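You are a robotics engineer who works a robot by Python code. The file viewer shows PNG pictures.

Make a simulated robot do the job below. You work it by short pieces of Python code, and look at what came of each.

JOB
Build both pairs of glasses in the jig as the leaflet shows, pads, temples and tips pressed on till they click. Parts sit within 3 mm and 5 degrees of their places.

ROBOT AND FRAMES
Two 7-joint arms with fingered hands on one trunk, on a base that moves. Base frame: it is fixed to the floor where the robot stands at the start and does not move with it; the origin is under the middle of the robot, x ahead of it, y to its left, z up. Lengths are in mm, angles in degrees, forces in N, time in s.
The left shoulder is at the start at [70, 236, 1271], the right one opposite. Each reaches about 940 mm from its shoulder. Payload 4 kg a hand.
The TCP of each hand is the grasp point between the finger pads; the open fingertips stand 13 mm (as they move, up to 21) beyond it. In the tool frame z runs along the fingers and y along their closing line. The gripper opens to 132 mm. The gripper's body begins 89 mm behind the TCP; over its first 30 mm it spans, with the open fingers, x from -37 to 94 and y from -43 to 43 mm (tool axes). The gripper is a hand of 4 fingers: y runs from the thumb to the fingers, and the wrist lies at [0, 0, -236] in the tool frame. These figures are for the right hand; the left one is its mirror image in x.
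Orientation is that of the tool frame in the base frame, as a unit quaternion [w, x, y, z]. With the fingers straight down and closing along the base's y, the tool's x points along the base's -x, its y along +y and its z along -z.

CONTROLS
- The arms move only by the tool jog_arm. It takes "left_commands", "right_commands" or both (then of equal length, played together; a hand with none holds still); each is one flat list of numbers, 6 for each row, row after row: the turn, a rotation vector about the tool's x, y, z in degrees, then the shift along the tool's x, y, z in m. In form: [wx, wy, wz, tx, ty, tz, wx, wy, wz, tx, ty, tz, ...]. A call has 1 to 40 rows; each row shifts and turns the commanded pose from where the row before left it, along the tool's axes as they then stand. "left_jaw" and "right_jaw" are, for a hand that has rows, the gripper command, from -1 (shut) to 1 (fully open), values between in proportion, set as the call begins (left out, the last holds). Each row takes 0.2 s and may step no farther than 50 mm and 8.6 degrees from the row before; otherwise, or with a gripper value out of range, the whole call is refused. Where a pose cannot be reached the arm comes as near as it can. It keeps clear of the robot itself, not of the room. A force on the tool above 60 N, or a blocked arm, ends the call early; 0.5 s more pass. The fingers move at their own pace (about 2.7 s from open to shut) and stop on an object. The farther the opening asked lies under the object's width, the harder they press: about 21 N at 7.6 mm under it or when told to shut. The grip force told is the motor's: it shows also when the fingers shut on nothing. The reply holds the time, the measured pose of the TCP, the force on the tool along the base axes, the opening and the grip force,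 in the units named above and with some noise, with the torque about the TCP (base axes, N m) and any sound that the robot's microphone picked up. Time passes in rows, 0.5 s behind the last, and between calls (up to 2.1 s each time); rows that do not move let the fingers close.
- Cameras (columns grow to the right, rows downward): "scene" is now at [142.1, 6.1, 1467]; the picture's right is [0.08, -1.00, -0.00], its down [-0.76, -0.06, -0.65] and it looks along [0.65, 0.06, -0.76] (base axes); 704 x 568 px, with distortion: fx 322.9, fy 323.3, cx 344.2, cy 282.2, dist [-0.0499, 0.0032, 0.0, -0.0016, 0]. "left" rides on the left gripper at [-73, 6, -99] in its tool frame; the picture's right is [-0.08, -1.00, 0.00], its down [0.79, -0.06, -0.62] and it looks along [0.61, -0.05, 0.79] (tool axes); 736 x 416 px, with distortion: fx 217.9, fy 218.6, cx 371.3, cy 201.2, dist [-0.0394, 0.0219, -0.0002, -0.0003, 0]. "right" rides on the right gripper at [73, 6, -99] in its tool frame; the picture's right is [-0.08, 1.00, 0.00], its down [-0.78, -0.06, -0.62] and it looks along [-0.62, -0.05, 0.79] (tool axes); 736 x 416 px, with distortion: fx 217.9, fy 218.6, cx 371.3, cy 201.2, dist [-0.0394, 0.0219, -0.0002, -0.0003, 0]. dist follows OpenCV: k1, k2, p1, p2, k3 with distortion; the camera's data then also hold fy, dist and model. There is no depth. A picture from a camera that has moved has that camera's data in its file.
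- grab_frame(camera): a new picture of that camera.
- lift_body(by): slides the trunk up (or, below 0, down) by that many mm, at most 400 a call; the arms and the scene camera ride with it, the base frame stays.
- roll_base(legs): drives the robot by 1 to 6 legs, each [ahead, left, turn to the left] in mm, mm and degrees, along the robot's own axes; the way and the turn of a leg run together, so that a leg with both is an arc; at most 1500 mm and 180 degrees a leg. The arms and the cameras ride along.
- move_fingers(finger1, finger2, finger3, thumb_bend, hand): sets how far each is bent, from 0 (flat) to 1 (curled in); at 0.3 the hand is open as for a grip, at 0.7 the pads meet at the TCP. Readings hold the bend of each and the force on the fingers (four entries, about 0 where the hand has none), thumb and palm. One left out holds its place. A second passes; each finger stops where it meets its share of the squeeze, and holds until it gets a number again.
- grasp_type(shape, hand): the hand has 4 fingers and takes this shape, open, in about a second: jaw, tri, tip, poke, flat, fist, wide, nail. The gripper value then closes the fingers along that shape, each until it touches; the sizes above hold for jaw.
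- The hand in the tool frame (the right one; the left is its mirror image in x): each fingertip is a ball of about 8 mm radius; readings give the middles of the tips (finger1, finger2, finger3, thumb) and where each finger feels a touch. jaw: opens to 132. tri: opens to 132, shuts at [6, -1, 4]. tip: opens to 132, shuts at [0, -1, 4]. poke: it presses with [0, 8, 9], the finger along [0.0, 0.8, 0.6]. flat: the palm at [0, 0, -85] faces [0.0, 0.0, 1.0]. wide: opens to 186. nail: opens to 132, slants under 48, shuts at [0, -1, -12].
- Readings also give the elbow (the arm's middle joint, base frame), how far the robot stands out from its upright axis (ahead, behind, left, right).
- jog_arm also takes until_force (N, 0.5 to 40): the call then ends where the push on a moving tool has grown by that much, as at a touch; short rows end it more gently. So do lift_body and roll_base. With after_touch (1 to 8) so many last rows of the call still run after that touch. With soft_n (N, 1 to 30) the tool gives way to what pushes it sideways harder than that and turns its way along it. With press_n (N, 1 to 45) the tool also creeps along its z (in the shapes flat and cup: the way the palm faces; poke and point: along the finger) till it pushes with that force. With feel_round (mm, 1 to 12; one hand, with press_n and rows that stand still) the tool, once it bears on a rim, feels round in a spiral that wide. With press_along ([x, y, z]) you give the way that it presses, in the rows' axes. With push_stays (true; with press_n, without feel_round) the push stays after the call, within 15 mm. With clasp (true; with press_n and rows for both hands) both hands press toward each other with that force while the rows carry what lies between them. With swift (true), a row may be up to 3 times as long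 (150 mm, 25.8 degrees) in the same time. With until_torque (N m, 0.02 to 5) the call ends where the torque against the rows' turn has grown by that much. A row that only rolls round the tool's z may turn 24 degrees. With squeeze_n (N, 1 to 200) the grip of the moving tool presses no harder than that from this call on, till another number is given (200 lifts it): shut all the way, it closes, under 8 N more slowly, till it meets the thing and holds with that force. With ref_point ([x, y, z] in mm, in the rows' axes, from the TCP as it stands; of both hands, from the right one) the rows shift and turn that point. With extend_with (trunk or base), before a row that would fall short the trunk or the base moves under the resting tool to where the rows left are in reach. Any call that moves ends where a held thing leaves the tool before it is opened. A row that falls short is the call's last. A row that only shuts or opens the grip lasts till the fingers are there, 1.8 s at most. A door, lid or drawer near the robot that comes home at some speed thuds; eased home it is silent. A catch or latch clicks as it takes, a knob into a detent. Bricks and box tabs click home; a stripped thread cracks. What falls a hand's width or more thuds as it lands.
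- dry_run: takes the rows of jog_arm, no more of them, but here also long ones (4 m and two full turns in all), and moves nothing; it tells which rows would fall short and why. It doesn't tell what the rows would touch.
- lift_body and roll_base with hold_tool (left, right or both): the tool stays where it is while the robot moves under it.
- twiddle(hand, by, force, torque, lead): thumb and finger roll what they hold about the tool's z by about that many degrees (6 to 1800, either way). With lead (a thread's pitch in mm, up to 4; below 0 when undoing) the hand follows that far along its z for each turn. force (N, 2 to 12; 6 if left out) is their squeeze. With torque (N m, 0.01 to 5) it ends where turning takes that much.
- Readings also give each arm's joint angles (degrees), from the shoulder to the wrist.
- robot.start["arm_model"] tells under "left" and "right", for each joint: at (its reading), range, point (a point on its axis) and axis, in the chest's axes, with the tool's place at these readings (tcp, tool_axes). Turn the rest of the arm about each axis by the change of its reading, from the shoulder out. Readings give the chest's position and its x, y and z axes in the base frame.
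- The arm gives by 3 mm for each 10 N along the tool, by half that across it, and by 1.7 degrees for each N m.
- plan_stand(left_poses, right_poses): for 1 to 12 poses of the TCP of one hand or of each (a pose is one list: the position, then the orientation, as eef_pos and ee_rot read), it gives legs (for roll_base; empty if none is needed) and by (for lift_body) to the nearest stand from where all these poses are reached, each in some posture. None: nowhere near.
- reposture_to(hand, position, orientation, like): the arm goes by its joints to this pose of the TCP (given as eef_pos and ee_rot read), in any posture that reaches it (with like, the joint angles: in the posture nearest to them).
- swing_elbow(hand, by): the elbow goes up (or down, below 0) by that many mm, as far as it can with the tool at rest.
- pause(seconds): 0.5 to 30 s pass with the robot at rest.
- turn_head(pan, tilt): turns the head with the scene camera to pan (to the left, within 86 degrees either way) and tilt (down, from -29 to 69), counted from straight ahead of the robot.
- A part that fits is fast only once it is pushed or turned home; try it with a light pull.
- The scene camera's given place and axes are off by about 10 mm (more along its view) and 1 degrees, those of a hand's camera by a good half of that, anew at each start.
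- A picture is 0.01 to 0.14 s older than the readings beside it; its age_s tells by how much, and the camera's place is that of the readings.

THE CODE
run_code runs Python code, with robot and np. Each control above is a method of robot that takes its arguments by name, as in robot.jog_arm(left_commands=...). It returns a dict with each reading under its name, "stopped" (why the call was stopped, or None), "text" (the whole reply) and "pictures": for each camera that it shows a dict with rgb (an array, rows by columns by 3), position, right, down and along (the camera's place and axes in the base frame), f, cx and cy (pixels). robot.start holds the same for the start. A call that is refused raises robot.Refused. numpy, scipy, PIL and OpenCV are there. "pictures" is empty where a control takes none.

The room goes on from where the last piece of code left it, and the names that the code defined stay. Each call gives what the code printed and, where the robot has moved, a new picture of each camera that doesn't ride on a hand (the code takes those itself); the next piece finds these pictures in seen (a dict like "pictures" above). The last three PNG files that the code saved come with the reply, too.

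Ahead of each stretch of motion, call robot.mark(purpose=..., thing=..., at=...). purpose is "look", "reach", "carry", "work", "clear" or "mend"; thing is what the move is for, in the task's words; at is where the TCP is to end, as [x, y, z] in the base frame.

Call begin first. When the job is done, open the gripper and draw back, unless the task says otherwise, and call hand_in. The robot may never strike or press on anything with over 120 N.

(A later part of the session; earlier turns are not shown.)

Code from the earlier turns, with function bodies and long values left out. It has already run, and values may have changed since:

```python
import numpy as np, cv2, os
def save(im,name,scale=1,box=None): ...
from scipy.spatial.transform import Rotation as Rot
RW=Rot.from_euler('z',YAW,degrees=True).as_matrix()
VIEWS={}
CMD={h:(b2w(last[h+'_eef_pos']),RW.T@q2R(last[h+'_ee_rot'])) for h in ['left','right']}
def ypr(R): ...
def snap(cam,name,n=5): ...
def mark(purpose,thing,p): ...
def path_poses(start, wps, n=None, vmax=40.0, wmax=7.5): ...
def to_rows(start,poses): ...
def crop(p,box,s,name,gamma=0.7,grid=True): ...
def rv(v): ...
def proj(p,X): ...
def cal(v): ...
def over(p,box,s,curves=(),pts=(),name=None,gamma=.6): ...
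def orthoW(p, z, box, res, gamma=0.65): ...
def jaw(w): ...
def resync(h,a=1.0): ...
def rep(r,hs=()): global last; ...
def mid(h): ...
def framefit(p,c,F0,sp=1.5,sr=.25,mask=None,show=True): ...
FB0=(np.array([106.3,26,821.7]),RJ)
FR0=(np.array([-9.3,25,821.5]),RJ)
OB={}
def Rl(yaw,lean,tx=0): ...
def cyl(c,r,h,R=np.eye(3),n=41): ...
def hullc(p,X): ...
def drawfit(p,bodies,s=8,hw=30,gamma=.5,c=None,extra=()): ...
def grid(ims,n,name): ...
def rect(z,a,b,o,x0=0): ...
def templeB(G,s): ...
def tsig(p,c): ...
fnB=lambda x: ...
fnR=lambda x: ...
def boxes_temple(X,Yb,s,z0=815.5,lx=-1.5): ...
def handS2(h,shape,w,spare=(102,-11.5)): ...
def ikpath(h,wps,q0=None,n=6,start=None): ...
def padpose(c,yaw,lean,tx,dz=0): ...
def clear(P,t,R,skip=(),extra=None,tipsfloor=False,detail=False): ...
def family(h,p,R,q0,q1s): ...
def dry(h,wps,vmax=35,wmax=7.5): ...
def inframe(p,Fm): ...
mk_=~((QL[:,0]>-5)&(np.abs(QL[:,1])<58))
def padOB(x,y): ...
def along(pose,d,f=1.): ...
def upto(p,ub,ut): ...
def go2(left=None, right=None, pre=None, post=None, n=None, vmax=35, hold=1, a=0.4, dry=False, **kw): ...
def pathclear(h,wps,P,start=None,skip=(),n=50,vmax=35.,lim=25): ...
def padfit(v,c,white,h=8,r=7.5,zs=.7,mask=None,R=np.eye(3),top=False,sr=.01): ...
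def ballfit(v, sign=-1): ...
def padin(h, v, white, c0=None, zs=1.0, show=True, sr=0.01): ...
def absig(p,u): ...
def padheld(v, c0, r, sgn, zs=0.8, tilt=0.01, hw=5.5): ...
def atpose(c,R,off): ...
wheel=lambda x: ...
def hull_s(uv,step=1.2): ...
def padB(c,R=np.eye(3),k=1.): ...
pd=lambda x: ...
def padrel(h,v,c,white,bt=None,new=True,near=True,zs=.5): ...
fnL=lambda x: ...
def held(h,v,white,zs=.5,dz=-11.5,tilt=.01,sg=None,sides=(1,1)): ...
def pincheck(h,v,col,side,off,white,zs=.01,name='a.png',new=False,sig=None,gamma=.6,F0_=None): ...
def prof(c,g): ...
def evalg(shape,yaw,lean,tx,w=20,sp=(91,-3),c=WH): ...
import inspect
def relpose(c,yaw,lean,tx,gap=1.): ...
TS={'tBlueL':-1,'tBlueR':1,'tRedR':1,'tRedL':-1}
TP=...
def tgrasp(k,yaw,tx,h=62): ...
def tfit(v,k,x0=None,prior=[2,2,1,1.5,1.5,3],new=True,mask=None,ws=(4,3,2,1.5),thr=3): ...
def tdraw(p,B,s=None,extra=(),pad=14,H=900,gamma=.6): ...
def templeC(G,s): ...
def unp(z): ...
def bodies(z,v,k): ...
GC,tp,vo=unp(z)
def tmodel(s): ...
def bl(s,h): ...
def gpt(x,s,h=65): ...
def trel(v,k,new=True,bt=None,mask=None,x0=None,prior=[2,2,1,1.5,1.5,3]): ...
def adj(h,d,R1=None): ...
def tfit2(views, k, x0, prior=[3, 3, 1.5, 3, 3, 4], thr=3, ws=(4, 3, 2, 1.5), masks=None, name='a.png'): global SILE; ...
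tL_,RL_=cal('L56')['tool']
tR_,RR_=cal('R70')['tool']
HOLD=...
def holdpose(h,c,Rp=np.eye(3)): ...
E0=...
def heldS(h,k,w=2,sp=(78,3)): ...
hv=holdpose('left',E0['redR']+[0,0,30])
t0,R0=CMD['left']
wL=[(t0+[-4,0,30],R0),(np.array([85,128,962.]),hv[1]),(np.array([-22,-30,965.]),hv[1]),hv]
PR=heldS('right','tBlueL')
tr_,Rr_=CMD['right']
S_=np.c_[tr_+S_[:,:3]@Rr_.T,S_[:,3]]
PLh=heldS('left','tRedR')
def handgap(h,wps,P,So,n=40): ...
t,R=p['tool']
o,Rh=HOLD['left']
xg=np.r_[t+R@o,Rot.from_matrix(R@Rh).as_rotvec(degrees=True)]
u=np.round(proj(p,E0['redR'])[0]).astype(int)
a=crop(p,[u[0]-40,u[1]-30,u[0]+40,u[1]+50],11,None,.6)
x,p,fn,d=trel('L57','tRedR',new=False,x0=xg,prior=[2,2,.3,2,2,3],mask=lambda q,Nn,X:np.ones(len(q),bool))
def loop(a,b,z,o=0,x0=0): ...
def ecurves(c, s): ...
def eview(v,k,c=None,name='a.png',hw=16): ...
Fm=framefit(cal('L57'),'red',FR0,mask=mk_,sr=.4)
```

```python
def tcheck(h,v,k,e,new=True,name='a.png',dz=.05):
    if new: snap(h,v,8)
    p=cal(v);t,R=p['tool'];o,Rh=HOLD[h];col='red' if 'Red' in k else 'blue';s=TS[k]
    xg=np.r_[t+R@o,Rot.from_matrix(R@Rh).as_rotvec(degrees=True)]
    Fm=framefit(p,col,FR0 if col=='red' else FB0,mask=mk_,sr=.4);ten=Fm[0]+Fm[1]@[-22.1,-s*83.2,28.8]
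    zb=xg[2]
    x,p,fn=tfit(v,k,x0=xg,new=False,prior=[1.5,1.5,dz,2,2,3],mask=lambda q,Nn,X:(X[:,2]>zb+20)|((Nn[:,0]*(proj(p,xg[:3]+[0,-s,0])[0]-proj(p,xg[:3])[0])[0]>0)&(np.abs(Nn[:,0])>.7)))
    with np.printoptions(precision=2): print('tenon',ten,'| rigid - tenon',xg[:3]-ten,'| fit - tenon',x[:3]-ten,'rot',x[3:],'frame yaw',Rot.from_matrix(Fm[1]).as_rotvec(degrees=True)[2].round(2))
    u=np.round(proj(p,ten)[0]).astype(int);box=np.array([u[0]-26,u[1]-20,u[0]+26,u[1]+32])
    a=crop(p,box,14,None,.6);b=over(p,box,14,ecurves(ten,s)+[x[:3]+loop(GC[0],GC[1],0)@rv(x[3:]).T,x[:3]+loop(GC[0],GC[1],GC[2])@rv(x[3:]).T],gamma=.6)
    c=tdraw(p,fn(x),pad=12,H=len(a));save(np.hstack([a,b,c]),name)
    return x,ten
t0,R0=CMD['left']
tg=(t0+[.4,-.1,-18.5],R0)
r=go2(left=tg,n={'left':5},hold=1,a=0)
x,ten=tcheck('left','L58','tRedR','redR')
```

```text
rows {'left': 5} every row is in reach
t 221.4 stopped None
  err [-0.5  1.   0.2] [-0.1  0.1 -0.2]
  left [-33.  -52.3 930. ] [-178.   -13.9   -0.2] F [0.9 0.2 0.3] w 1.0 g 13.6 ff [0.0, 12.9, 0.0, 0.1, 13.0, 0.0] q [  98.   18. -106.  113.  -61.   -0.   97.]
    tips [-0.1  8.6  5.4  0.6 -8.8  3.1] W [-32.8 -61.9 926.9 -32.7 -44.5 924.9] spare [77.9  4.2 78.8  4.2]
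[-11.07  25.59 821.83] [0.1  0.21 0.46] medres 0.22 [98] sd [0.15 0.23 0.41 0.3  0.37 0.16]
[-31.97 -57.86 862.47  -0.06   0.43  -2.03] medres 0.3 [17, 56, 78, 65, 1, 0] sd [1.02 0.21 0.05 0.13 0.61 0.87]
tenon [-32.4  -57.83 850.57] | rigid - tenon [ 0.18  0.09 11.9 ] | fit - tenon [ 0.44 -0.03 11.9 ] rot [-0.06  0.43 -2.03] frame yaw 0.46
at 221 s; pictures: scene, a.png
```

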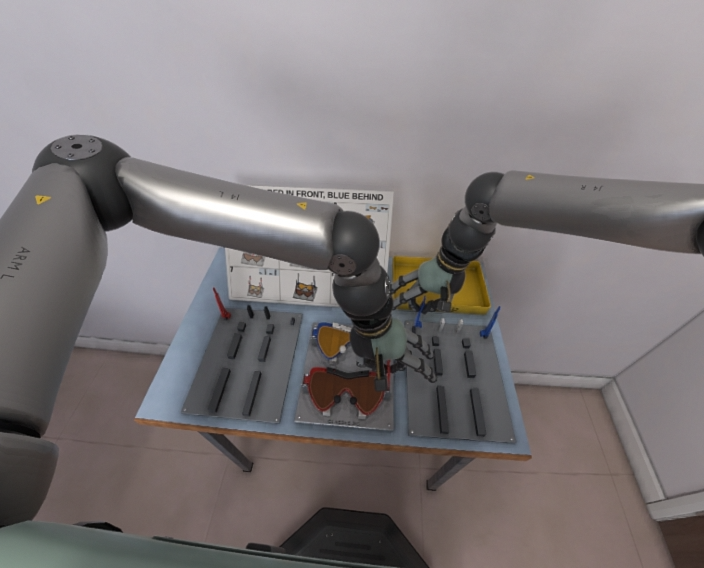

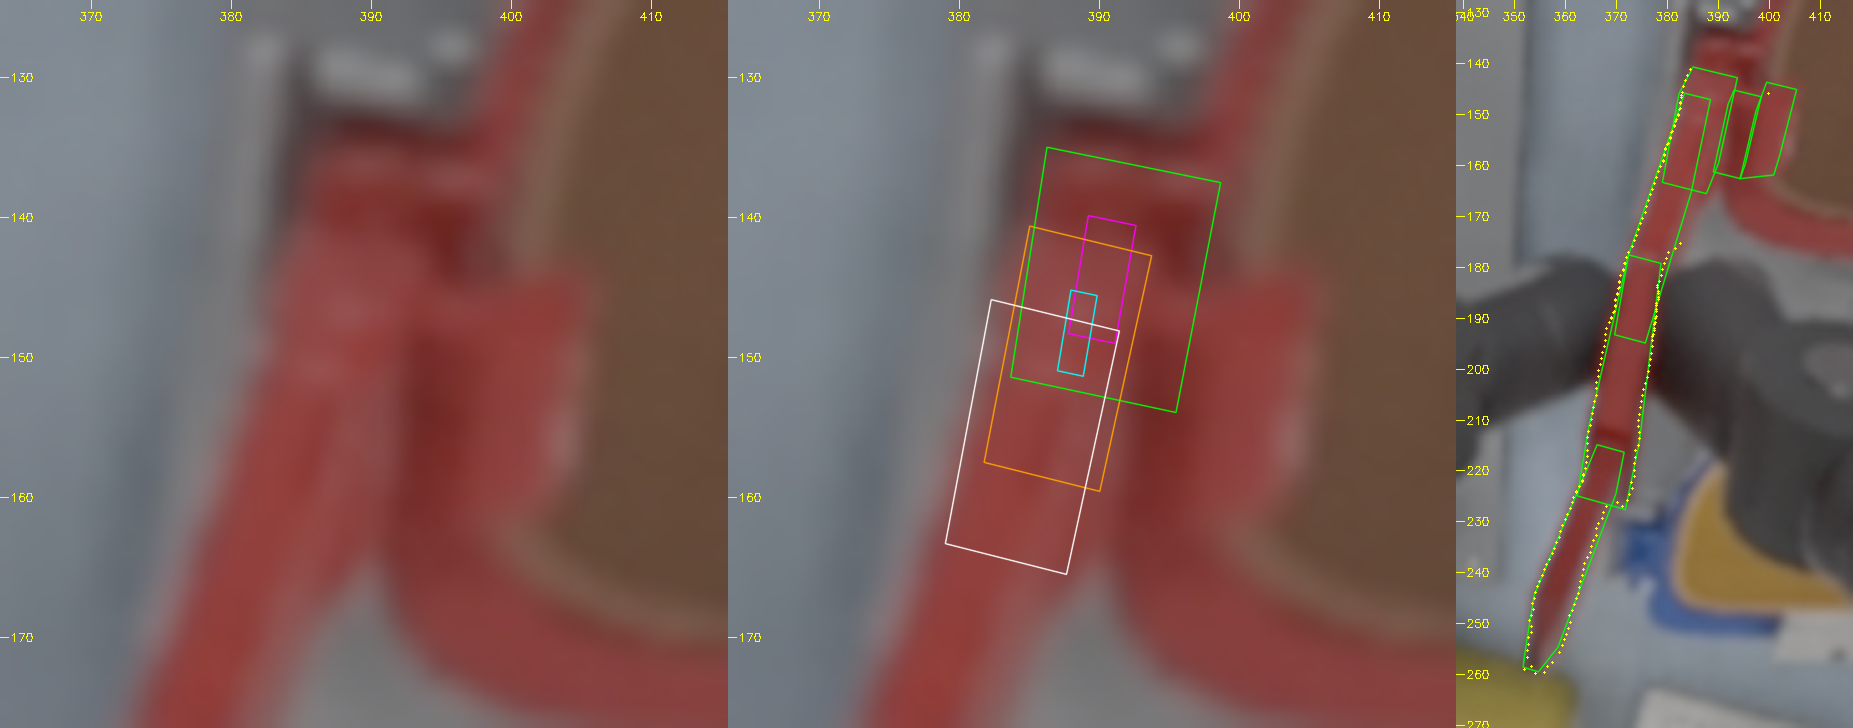

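```python
def push(h,d0,depth,step=1.8,F=5,purpose='press'):
    t0,R0=CMD[h];n=int(np.ceil(depth/step));poses=[(t0+np.r_[d0,0]+[0,0,-depth*k/n],R0) for k in range(1,n+1)]
    mark('work',purpose,poses[-1][0])
    r=robot.jog_arm(**{h+'_commands':to_rows(CMD[h],poses).ravel().tolist()},until_force=F)
    rep(r,(h,));resync(h);print(r[h+'_finger forces'],r[h+'_fingertips'],r.get(h+'_touch'),'M',RW.T@np.array(r[h+'_moment'])*1000);return r
r=push('left',[-.2,0],17,F=6,purpose='press the red right temple onto its tenon')
x,ten=tcheck('left','L59','tRedR','redR')
```

```text
t 224.2 stopped stopped in row 10 (left hand): the force on the tool changed by as much as was asked; the commanded pose now lies on the row's line, as far along as the tool got
  left [-31.8 -53.7 917.5] [-178.1  -14.    -0.2] F [-0.6 -0.1  1.7] w 0.8 g 14.2
  >> heard: snap
[0.0, 13.5, 0.0, 0.1, 13.2, 0.0] [[-23.0, 77.2, 3.3], [-0.1, 8.6, 5.4], [21.9, 78.0, 3.6], [0.6, -8.8, 3.1]] [None, [0.1, 3.2, 4.4], None, [0.6, -1.0, 3.3]] M [ 23.6 -33.8  30. ]
[-10.35  25.07 822.65] [0.12 0.24 0.72] medres 0.25 [97] sd [0.14 0.22 0.41 0.3  0.35 0.15]
[-30.81 -59.37 849.94  -0.3    0.03  -1.82] medres 0.27 [16, 53, 79, 63, 2, 0] sd [1.05 0.21 0.05 0.13 0.68 0.85]
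tenon [-31.29 -58.46 851.37] | rigid - tenon [ 0.33 -0.76 -1.44] | fit - tenon [ 0.48 -0.91 -1.44] rot [-0.3   0.03 -1.82] frame yaw 0.72
at 224 s; pictures: scene, a.png
```

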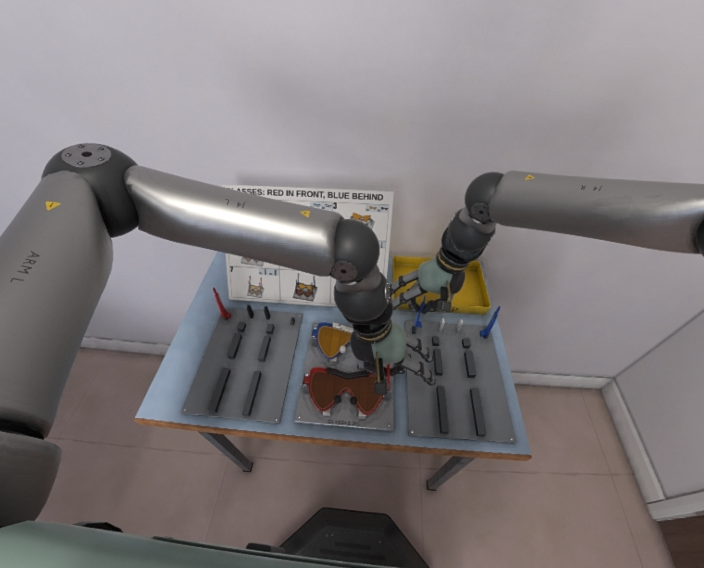

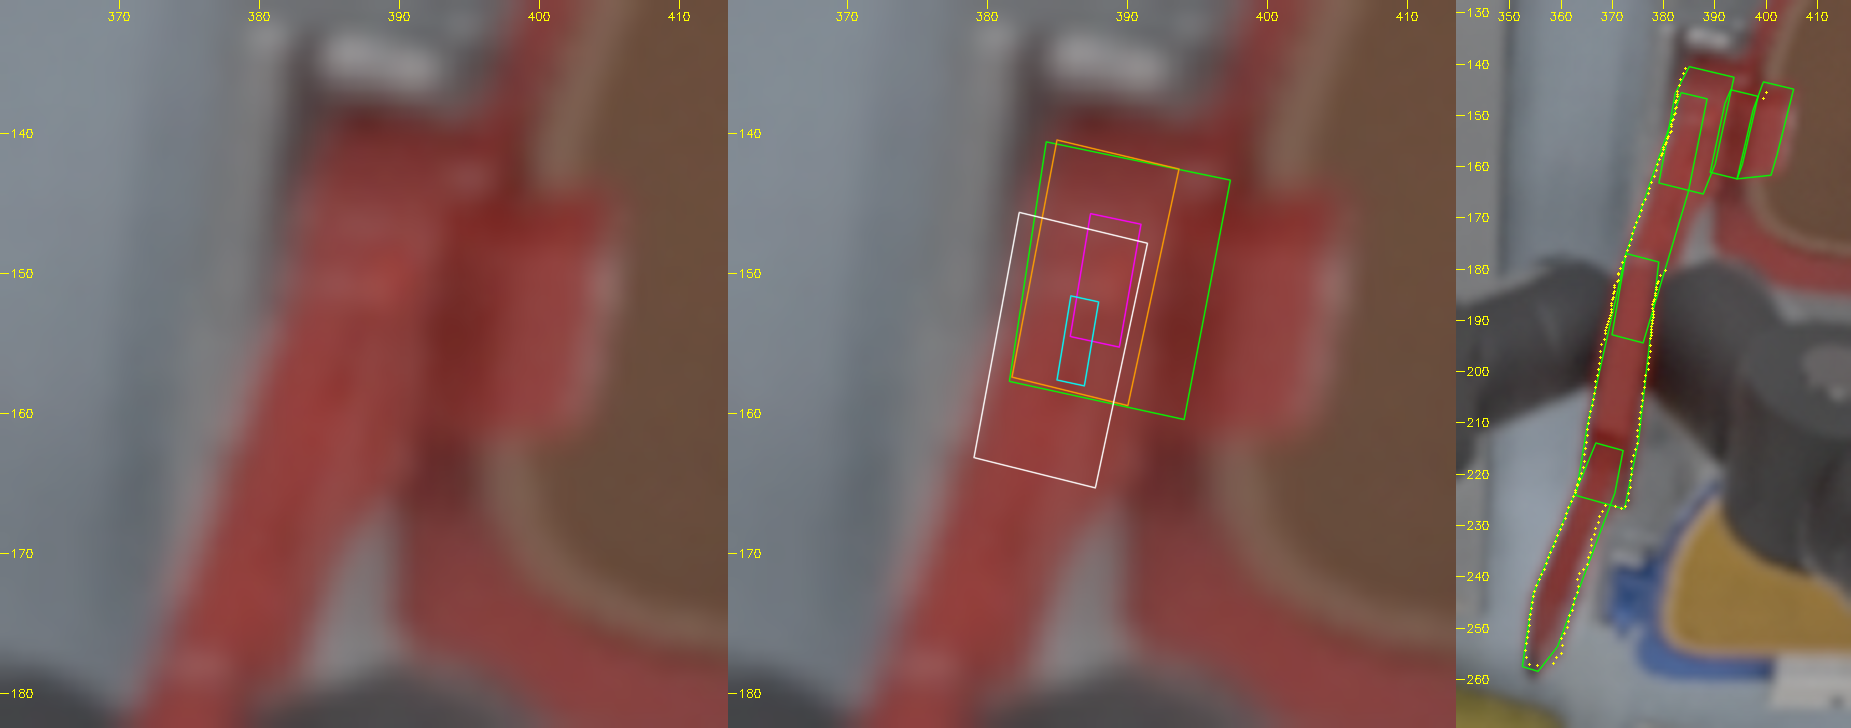

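```python
E0['redR']=np.array([-31.6,-58.4,850.6])
OB['mRedR']=boxes_temple(-31.6,-58.0,1,z0=850.6,lx=-3)
gL=tgrasp('tRedL',180,0,65);hL=(gL[0]+[0,0,72],gL[1]);print(gL[0])
t0,R0=CMD['left']
wL=[(t0+[-1.5,2,45],R0),(t0+[-2,3,80],R0),(np.array([5,110,1003.]),Rl(180,0,-8)),(np.array([112,320,985.]),Rl(180,0,-1)),hL]
PoL=handS2('left','tip',28)
pathclear('left',wL,PoL,n=100);ikpath('left',wL+[gL])
hvR=holdpose('right',E0['blueL']+[0,0,30]);print(hvR[0],ypr(hvR[1]))
t0,R0=CMD['right']
wR=[(t0+[-2,2,30],R0),(np.array([122,-70,958.]),hvR[1]),(np.array([90,75,963.]),hvR[1]),hvR]
PRh=heldS('right','tBlueL');pathclear('right',wR,PRh,n=80);ikpath('right',wR+[holdpose('right',E0['blueL'])])
def bothgap(wL,wR,PL_,PR_,pre,n,vmax=30):
    ps={}
    for h,w in [('left',wL),('right',wR)]:
        q=path_poses(CMD[h],w,n.get(h) or None,vmax=vmax) if n.get(h) else path_poses(CMD[h],w,vmax=vmax);ps[h]=[CMD[h]]*pre.get(h,0)+list(q)
    M=max(len(v) for v in ps.values());SL=np.vstack(list(PL_.values()));SR=np.vstack(list(PR_.values()));o=[]
    for i in range(M):
        a=ps['left'][min(i,len(ps['left'])-1)];b=ps['right'][min(i,len(ps['right'])-1)]
        A=a[0]+SL[:,:3]@a[1].T;B=b[0]+SR[:,:3]@b[1].T;o.append(round((np.linalg.norm(A[:,None]-B[None],axis=2)-SL[:,3:]-SR[:,3]).min()))
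    print('gaps',o)
bothgap(wL,wR,PoL,PRh,{'left':3,'right':10},{})
go2(left=wL,right=wR,pre={'left':3,'right':10},vmax=30,dry=True)
```

```text
[132.9 351.9 884.7]
left clear: {'mRedR': (10.2, 'tipF', 0), 'tRedL': (20.1, 'tipF', 99)}
[-33. -52. 962.] [-178.1  -14.    -0.2] q [ 103.   18. -105.  114.  -61.    5.   99.] err 0.0 margin 23
[-34. -51. 997.] [-178.1  -14.    -0.2] q [ 108.   18. -105.  115.  -61.    9.  101.] err 0.0 margin 23
[   5.  110. 1003.] [180.  -8.   0.] q [ 114.   37. -112.  118.  -67.   15.   81.] err 0.0 margin 17
[112. 320. 985.] [180.  -1.   0.] q [ 113.   45. -122.   89.  -74.   17.   41.] err 0.0 margin 10
[133. 352. 957.] [180.  -0.   0.] q [ 108.   45. -121.   80.  -74.   15.   34.] err 0.0 margin 10
[133. 352. 885.] [180.  -0.   0.] q [  96.   45. -114.   76.  -71.    9.   32.] err 0.0 margin 13
[ 82.4 103.  948.1] [ -1.8 -14.7   0.2]
right clear: {'blue': (16.5, 'part', 79)}
[ 134. -128.  934.] [ -0.4 -11.4   0.2] q [  99.   27. -110.   84.  -65.   15.   59.] err 0.0 margin 19
[122. -70. 958.] [ -1.8 -14.7   0.2] q [ 100.   24. -108.   87.  -63.   16.   68.] err 0.0 margin 21
[ 90.  75. 963.] [ -1.8 -14.7   0.2] q [ 100.    5. -106.   81.  -62.   15.   81.] err 0.0 margin 22
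[ 82. 103. 948.] [ -1.8 -14.7   0.2] q [  98.    1. -105.   78.  -62.   13.   82.] err 0.0 margin 22
[ 82. 103. 918.] [ -1.8 -14.7   0.2] q [  93.    1. -105.   76.  -62.   10.   79.] err 0.0 margin 22
gaps [52, 52, 52, 48, 41, 39, 43, 42, 47, 66, 92, 107, 98, 81, 69, 59, 53, 52, 45, 43, 47, 49, 55]
rows {'left': 23, 'right': 22} every row is in reach
at 224 s; pictures: scene
```

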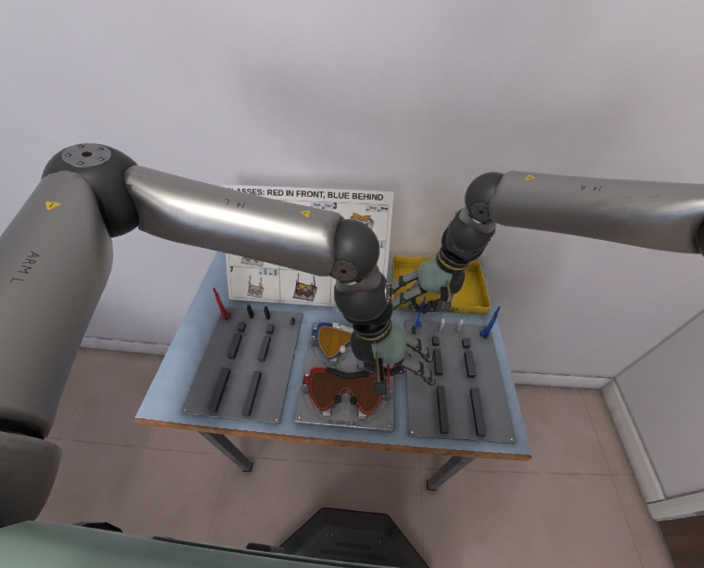

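```python
mark('carry','blue left temple to the blue frame (left hand on to the red left temple)',hvR[0])
r=go2(left=wL,right=wR,pre={'left':3,'right':11},vmax=30,hold=1,left_jaw=jaw(27))
x,ten=tcheck('right','R72','tBlueL','blueL')
x2,p2,fn2=tfit('L60','tRedL');save(tdraw(p2,fn2(x2)),'b.png')
crop(p2,[0,0,736,416],1.6,'c.png',.7,False)
```

```text
rows {'left': 23, 'right': 23} every row is in reach
t 230.4 stopped None
  err [-3.9  0.2  0.5] [-359.9   -0.3    0.2]
  left [129.  352.1 957.2] [-179.9   -0.3    0.2] F [-0.6 -0.4 -0.8] w 26.6 g 0.0 ff [0.1, 0.1, 0.0, 0.1, 0.1, 0.0] q [ 110.   45. -125.   83.  -71.   16.   36.]
    tips [ -0.1  20.8   4.9   0.3 -22.4   3.7] W [129.  331.2 952.4 129.3 374.4 953.4] spare [101.1 -10.8 102.  -12.2]
  err [-1.1  0.9 -1. ] [ 0.2 -0.1 -0.2]
  right [ 81.3 103.9 947.1] [ -1.6 -14.8   0. ] F [-0.4 -0.7 -0.5] w 1.2 g 13.8 ff [0.0, 13.0, 0.1, 0.1, 13.1, 0.1] q [  98.    1. -106.   79.  -60.   13.   83.]
    tips [-0.1  8.   4.6 -0.5 -8.   3.4] W [ 81.6 112.8 944.7  81.6  97.  941.7] spare [79.5  3.7 76.9  3.3]
[106.98  25.23 822.6 ] [-0.12  0.21  0.31] medres 0.2 [96] sd [0.16 0.24 0.44 0.3  0.37 0.16]
[ 83.46 110.62 879.76   0.47  -0.24   6.05] medres 0.22 [20, 58, 84, 61, 2, 0] sd [1.04 0.21 0.05 0.13 0.74 0.6 ]
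tenon [ 84.54 108.37 851.31] | rigid - tenon [-1.53  1.44 28.45] | fit - tenon [-1.08  2.26 28.45] rot [ 0.47 -0.24  6.05] frame yaw 0.31
[133.48 352.26 815.6   -0.08  -0.12  -2.17] medres 0.26 [27, 32, 42, 25, 21, 6] sd [0.43 0.21 0.95 0.15 0.3  1.38]
at 230 s; pictures: scene, a.png, b.png, c.png
```

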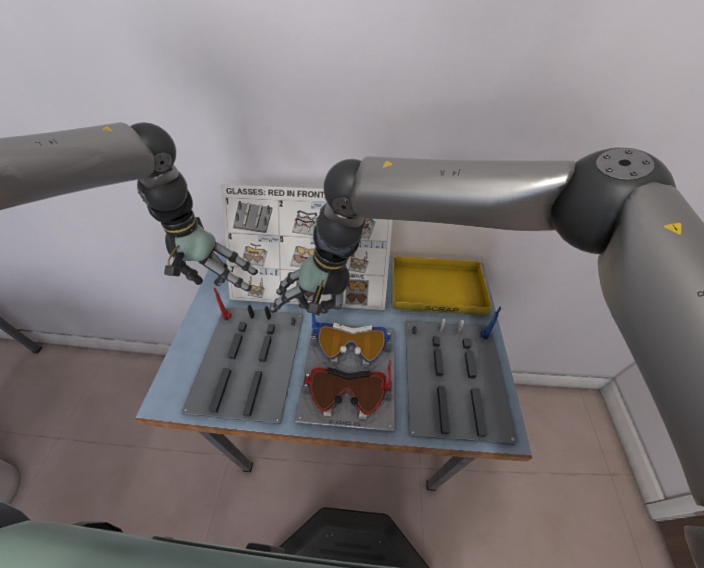

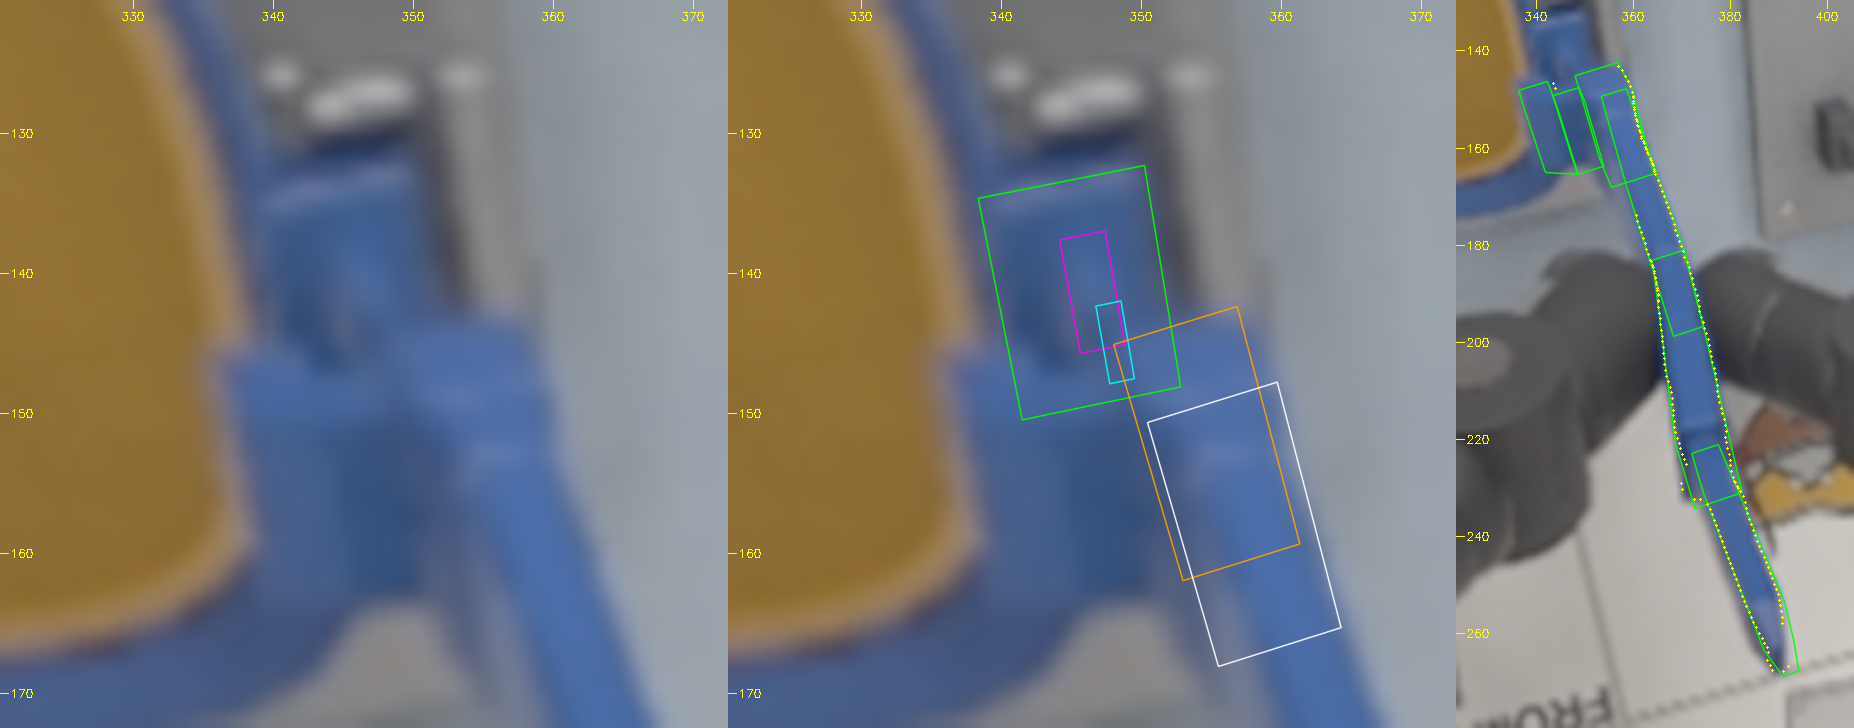

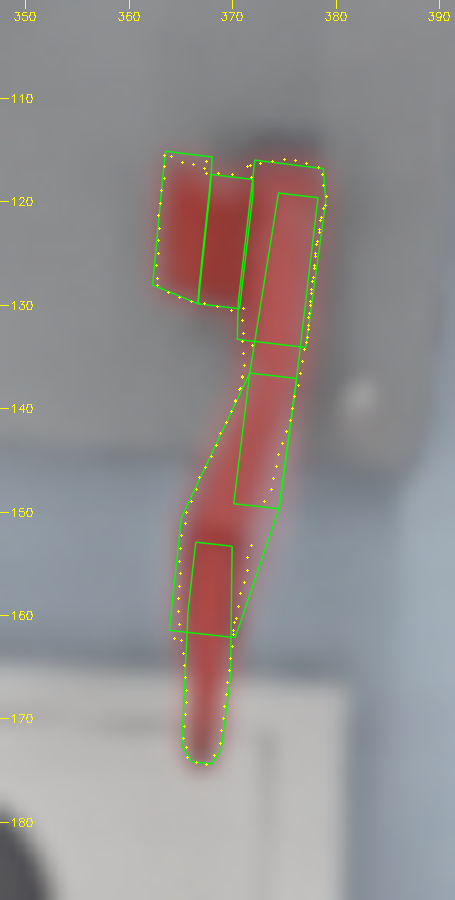

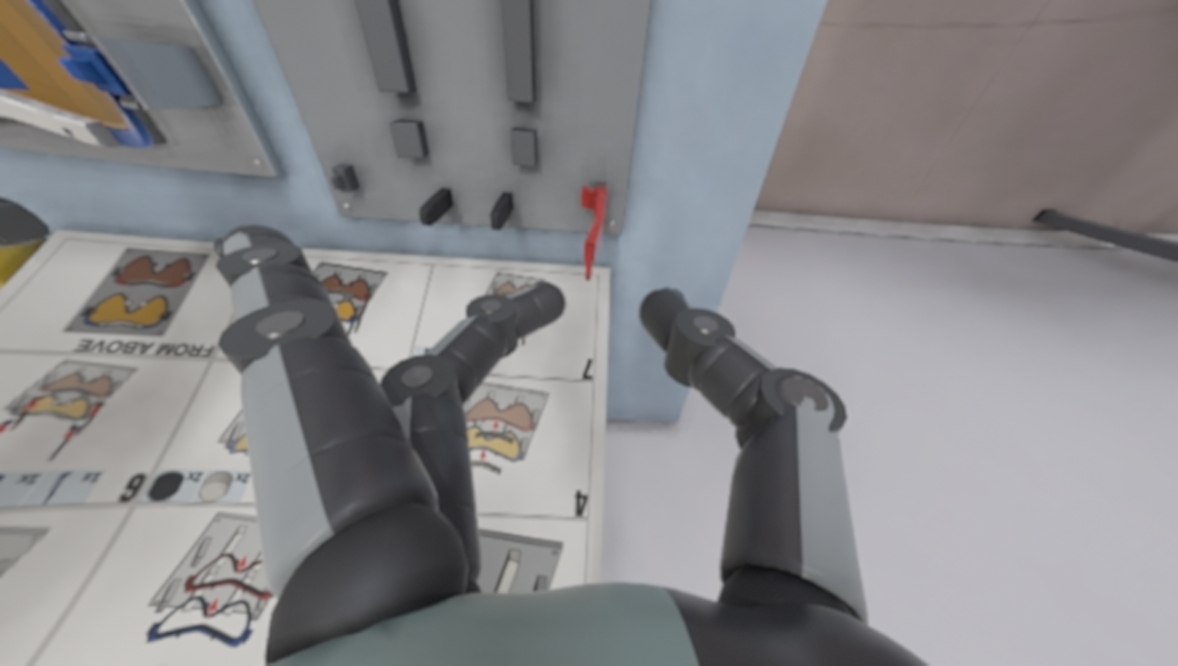

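```python
def relto(h,v,tgt):
    # commanded pose that moves the tool from where picture v saw it to tgt
    t,R=cal(v)['tool'];t0,R0=CMD[h];return (t0+tgt[0]-t,tgt[1])
TP['tRedL']=np.r_[133.5,352.3,815.5,0,0,0];gL=tgrasp('tRedL',180,0,65)
tl=relto('left','L60',gL);print(gL[0],tl[0],cal('L60')['tool'][0])
t0,R0=CMD['right'];tr=(t0+[1.2,-1.3,-17],R0)
mark('carry','blue left temple down to its tenon (left hand round the red left temple)',tr[0])
r=go2(left=[(tl[0]+[0,0,55],tl[1]),tl],right=[(t0+[1.2,-1.3,-7],R0),tr],n={'left':8,'right':6},hold=1,a=0)
resync('left')
x,ten=tcheck('right','R73','tBlueL','blueL')
x2,p2,fn2,d2=trel('L61','tRedL');save(tdraw(p2,fn2(x2),pad=40),'b.png')
save(np.hstack([crop(VIEWS[v],[325,130,405,275],6,None,.7) for v in ['R70','R73']]),'c.png')
```

```text
[132.5 350.9 884.4] [134.8 350.8 884.1] [129.  352.1 957.2]
rows {'left': 8, 'right': 6} every row is in reach
t 233.2 stopped None
  err [ 0.4  0.4 -0.4] [-360.     0.1   -0. ]
  left [135.2 351.2 883.7] [-180.     0.1   -0. ] F [-0.1  0.9  0.6] w 26.6 g 0.1 ff [0.1, 0.0, 0.0, 0.0, 0.1, 0.0] q [ 101.   43. -125.   79.  -64.   13.   36.]
    tips [ -0.1  20.8   4.9   0.3 -22.4   3.7] W [135.1 330.5 878.8 135.5 373.6 880.1] spare [101.1 -10.8 102.  -12.2]
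  err [-0.2 -1.7 -0.9] [ 0.2 -0.1 -0.1]
  right [ 83.  100.4 929.7] [ -1.6 -14.8   0.1] F [ 0.3 -0.6 -0.4] w 1.2 g 13.9 ff [0.0, 13.1, 0.0, 0.0, 13.1, 0.1] q [  96.    2. -107.   79.  -59.   12.   82.]
    tips [-0.1  8.   4.6 -0.5 -8.   3.4] W [ 83.3 109.3 927.3  83.3  93.5 924.4] spare [79.5  3.7 76.9  3.3]
[107.26  24.8  821.18] [-0.12  0.21  0.27] medres 0.23 [97] sd [0.15 0.22 0.4  0.29 0.36 0.16]
[ 84.93 107.19 862.44   0.57  -0.45   5.61] medres 0.26 [20, 59, 82, 63, 3, 0] sd [1.02 0.19 0.05 0.11 0.59 0.6 ]
tenon [ 84.87 107.96 849.88] | rigid - tenon [-0.2  -1.62 12.56] | fit - tenon [ 0.05 -0.76 12.56] rot [ 0.57 -0.45  5.61] frame yaw 0.27
[135.43 352.59 815.26  -0.1    0.45  -1.98] medres 0.24 [34, 58, 77, 64, 26, 9] sd [0.37 0.12 0.73 0.08 0.35 0.59]
shut pinch - blade [ 0.3 -0.2] h 64.6 | base in tool [ 0.2 -1.2 68.5] rot [-0.1  0.5 -2. ]
at 233 s; pictures: scene, a.png, b.png, c.png
```

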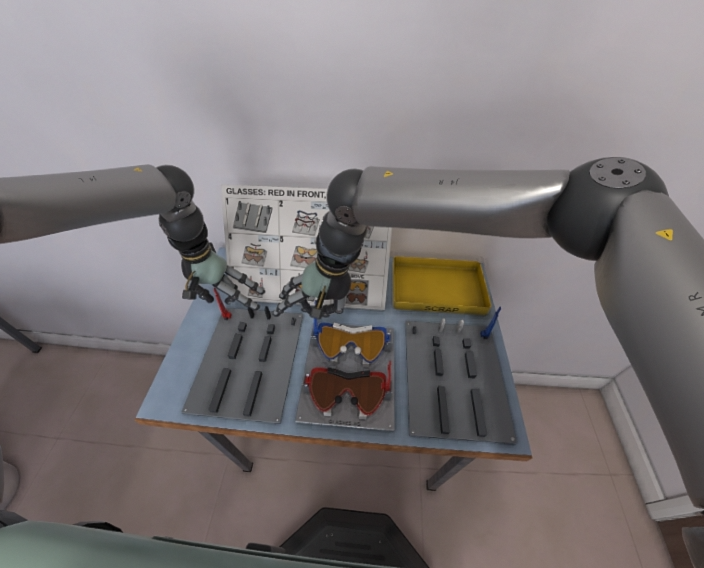

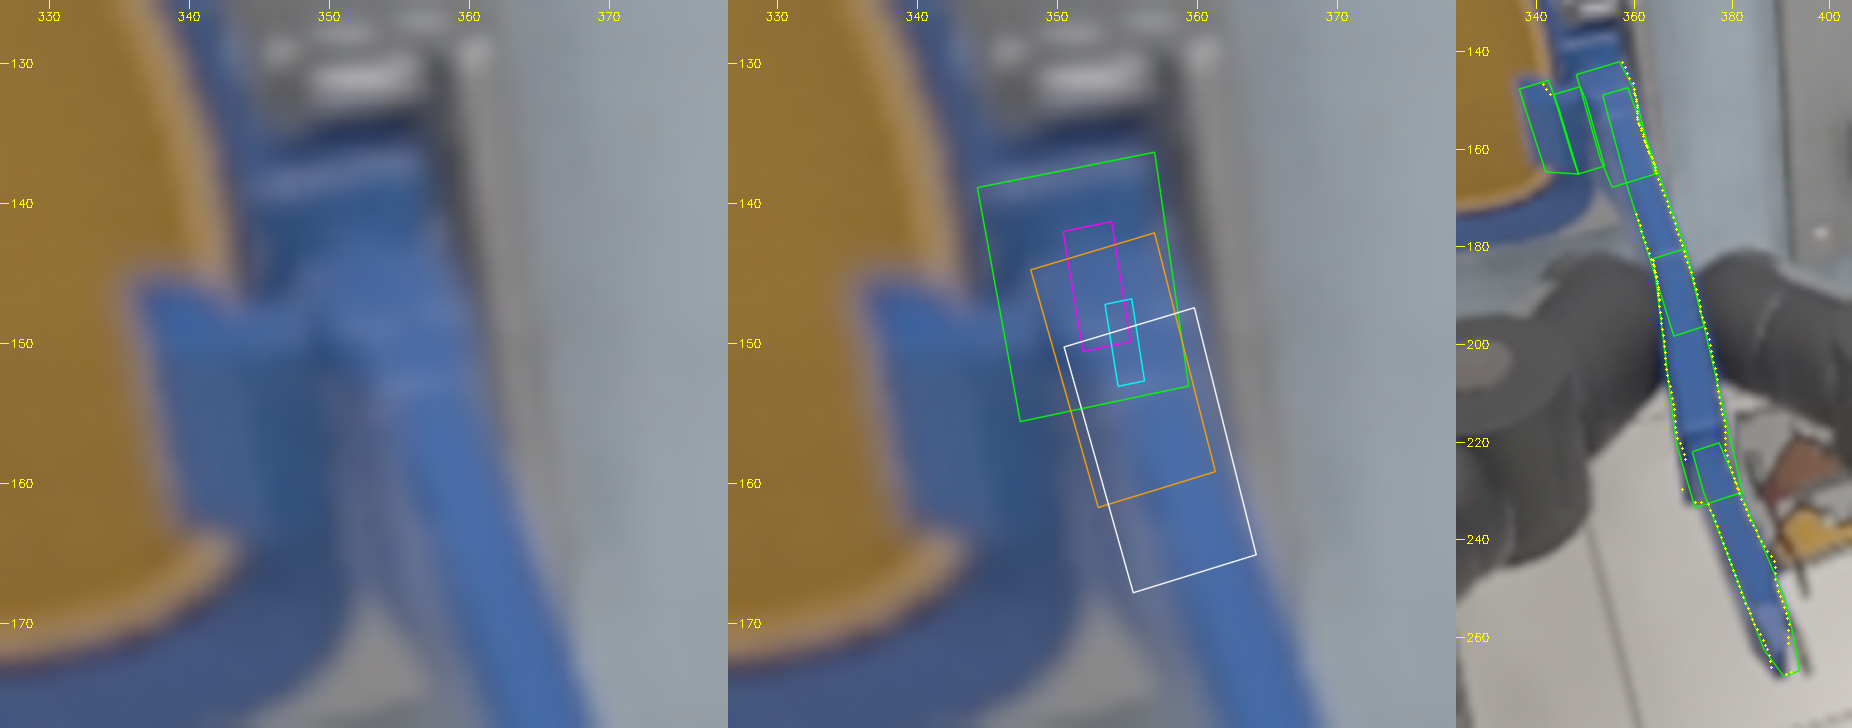

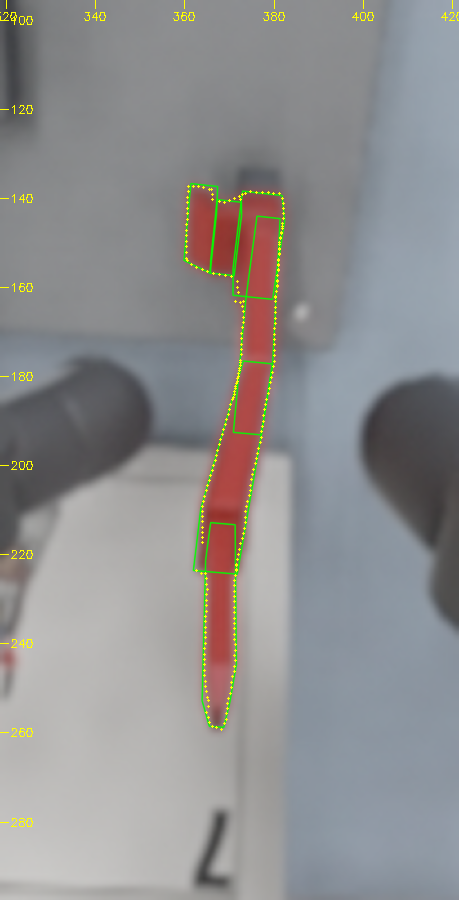

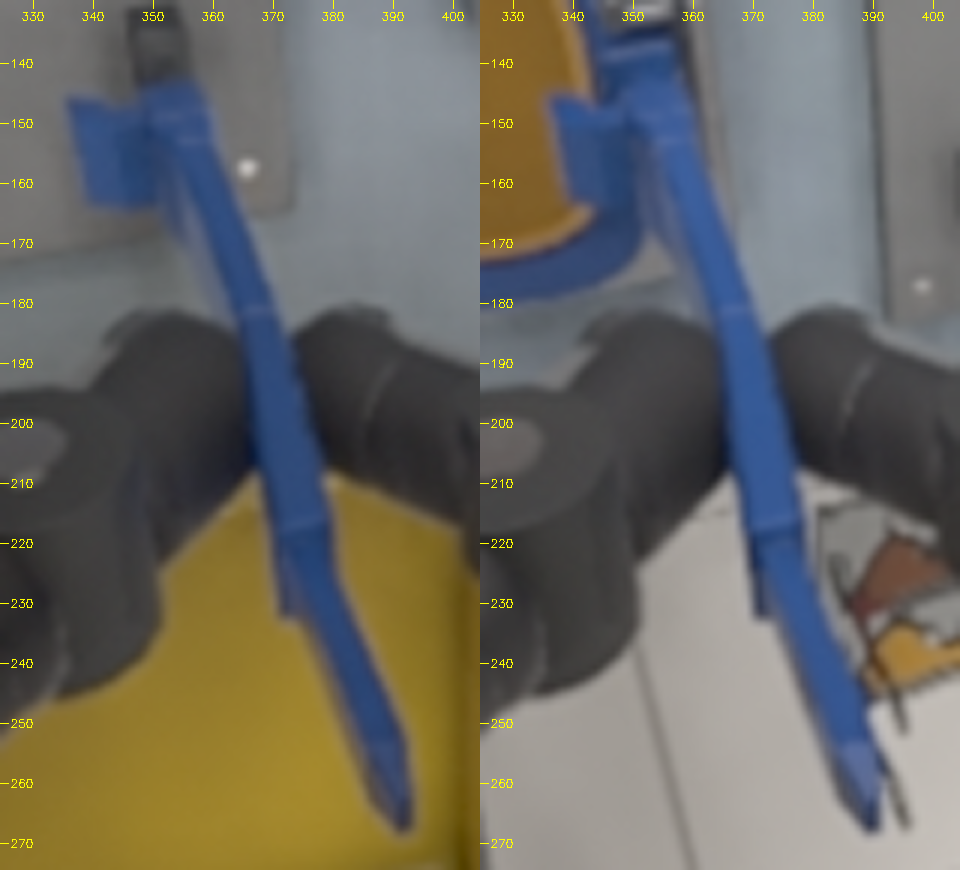

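```python
HOLD['right']=(np.array([-1.4,-11.15,66.6]),HOLD['right'][1])
t0,R0=CMD['right'];poses=[(t0+[.05,.55,-.9],R0),(t0+[.1,1.05,-1.8],R0)]
rows=np.vstack([to_rows(CMD['right'],poses),np.zeros((3,6))]);CMD['right']=poses[-1]
r=robot.jog_arm(left_commands=[0]*6*5,right_commands=rows.ravel().tolist(),left_jaw=-1,squeeze_n=14);rep(r,('left','right'))
print(r['left_finger forces'],r['left_fingertips'],r.get('left_touch'))
x,ten=tcheck('right','R74','tBlueL','blueL')
x2,p2,fn2,d2=trel('L62','tRedL');save(tdraw(p2,fn2(x2),pad=40),'b.png')
```

```text
t 234.7 stopped None
  left [135.3 351.1 884.1] [-180.     0.1   -0. ] F [-0.5  0.1 -0.4] w 0.3 g 14.3
  right [ 83.  103.9 929.6] [ -1.6 -14.8   0.1] F [-0.3 -0.1 -0.7] w 1.2 g 13.6
[0.0, 2.8, 0.0, 0.0, 2.7, 0.0] [[-22.9, 100.2, -10.1], [-0.4, 7.6, 6.2], [23.0, 102.0, -12.2], [0.0, -10.4, 3.6]] [None, [-0.2, 1.7, 4.7], None, [0.6, -3.5, 5.1]]
[106.98  26.62 822.44] [-0.17  0.17  0.24] medres 0.19 [99] sd [0.14 0.22 0.38 0.28 0.36 0.15]
[ 84.89 110.69 862.41   0.56  -0.29   5.74] medres 0.24 [20, 58, 82, 64, 1, 0] sd [1.04 0.21 0.05 0.13 0.72 0.6 ]
tenon [ 84.62 109.81 851.07] | rigid - tenon [-0.15  0.32 11.34] | fit - tenon [ 0.26  0.88 11.34] rot [ 0.56 -0.29  5.74] frame yaw 0.24
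[134.73 353.43 815.45  -0.26   0.21  -0.59] medres 0.25 [33, 57, 77, 63, 26, 9] sd [0.36 0.12 0.75 0.08 0.35 0.61]
shut pinch - blade [ 1.3 -1.2] h 64.8 | base in tool [-0.5 -2.1 68.7] rot [-0.3  0.2 -0.6]
at 235 s; pictures: scene, a.png, b.png
```

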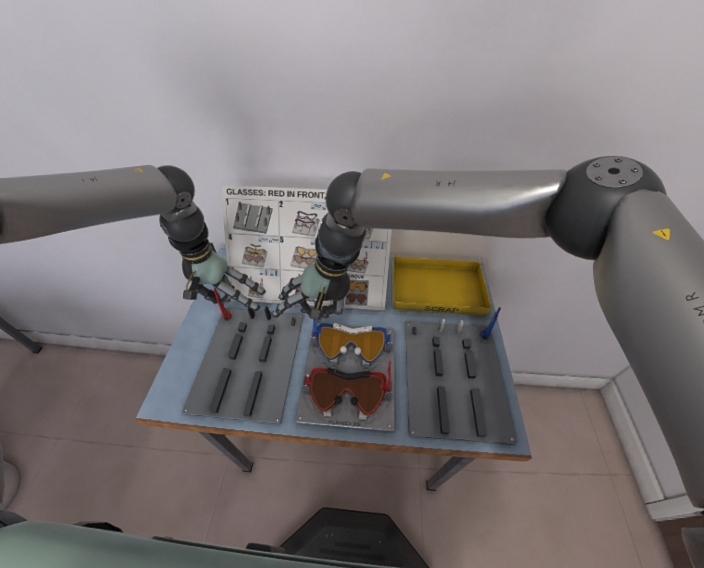

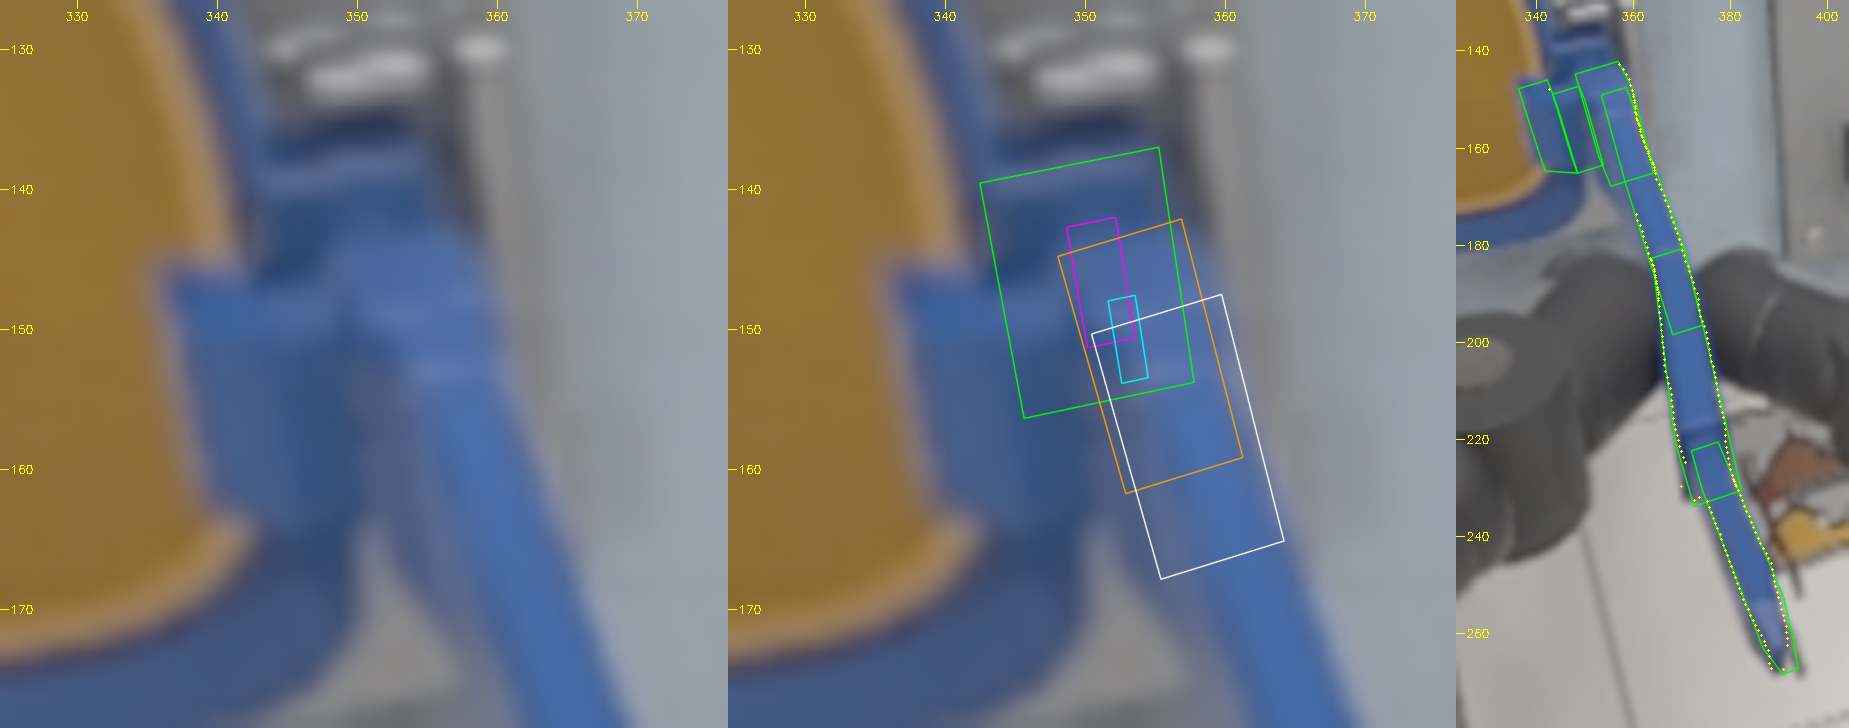

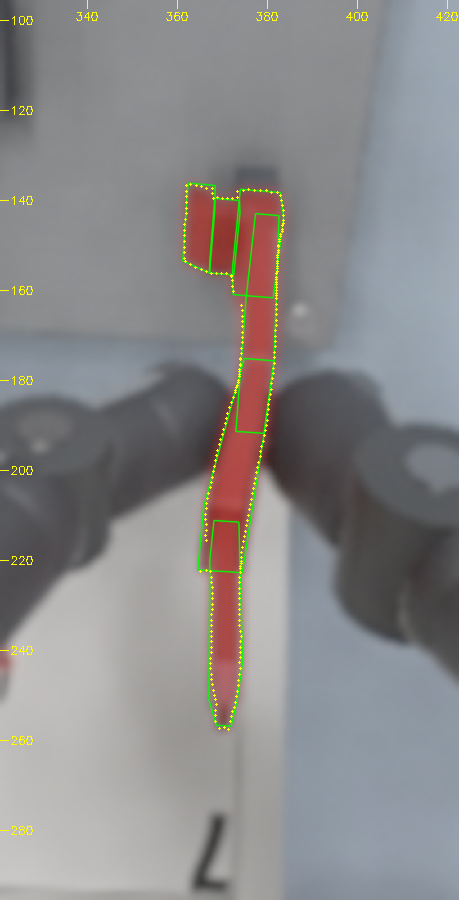

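```python
r=push('right',[.1,-.1],16,F=6,purpose='press the blue left temple onto its tenon')
x,ten=tcheck('right','R75','tBlueL','blueL')
print(r['left_finger forces'],r['left_fingertips'],r.get('left_touch'))
x2,p2,fn2,d2=trel('L63','tRedL');save(tdraw(p2,fn2(x2),pad=40),'b.png')
```

```text
t 237.2 stopped stopped in row 9 (right hand): the force on the tool changed by as much as was asked; the commanded pose now lies on the row's line, as far along as the tool got
  right [ 83.6 104.  917.2] [ -1.6 -14.8   0. ] F [-1.5 -0.1  1. ] w 1.2 g 13.9
  >> heard: snap
[0.1, 13.8, 0.0, 0.0, 13.6, 0.1] [[22.6, 79.5, 3.7], [-0.1, 8.0, 4.6], [-23.6, 76.9, 3.3], [-0.5, -8.0, 3.4]] [None, [-0.3, 2.8, 3.7], None, [0.2, -2.0, 3.7]] M [-38.7  17.4  40. ]
[107.12  25.97 821.95] [-0.19  0.21  0.18] medres 0.26 [99] sd [0.14 0.22 0.38 0.28 0.35 0.15]
[ 85.47 110.2  849.93  -0.07  -0.55   5.81] medres 0.29 [20, 59, 86, 66, 2, 0] sd [1.06 0.23 0.05 0.13 0.71 0.7 ]
tenon [ 84.87 109.2  850.55] | rigid - tenon [ 0.28  0.96 -0.62] | fit - tenon [ 0.61  1.01 -0.63] rot [-0.07 -0.55  5.81] frame yaw 0.18
[0.0, 12.5, 0.1, 0.1, 12.5, 0.0] [[-23.5, 79.1, 4.3], [0.4, 6.4, 5.0], [23.4, 77.8, 4.1], [0.6, -9.4, 2.9]] [None, [0.2, 2.0, 4.1], None, [0.1, -3.7, 3.8]]
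[135.02 353.47 815.59  -0.91   0.03   1.19] medres 0.21 [33, 57, 79, 60, 26, 10] sd [0.38 0.12 0.76 0.08 0.43 0.61]
shut pinch - blade [ 0.9 -2.1] h 64.2 | base in tool [-0.1 -2.2 68.1] rot [-0.9  0.   1.2]
at 237 s; pictures: scene, a.png, b.png
```

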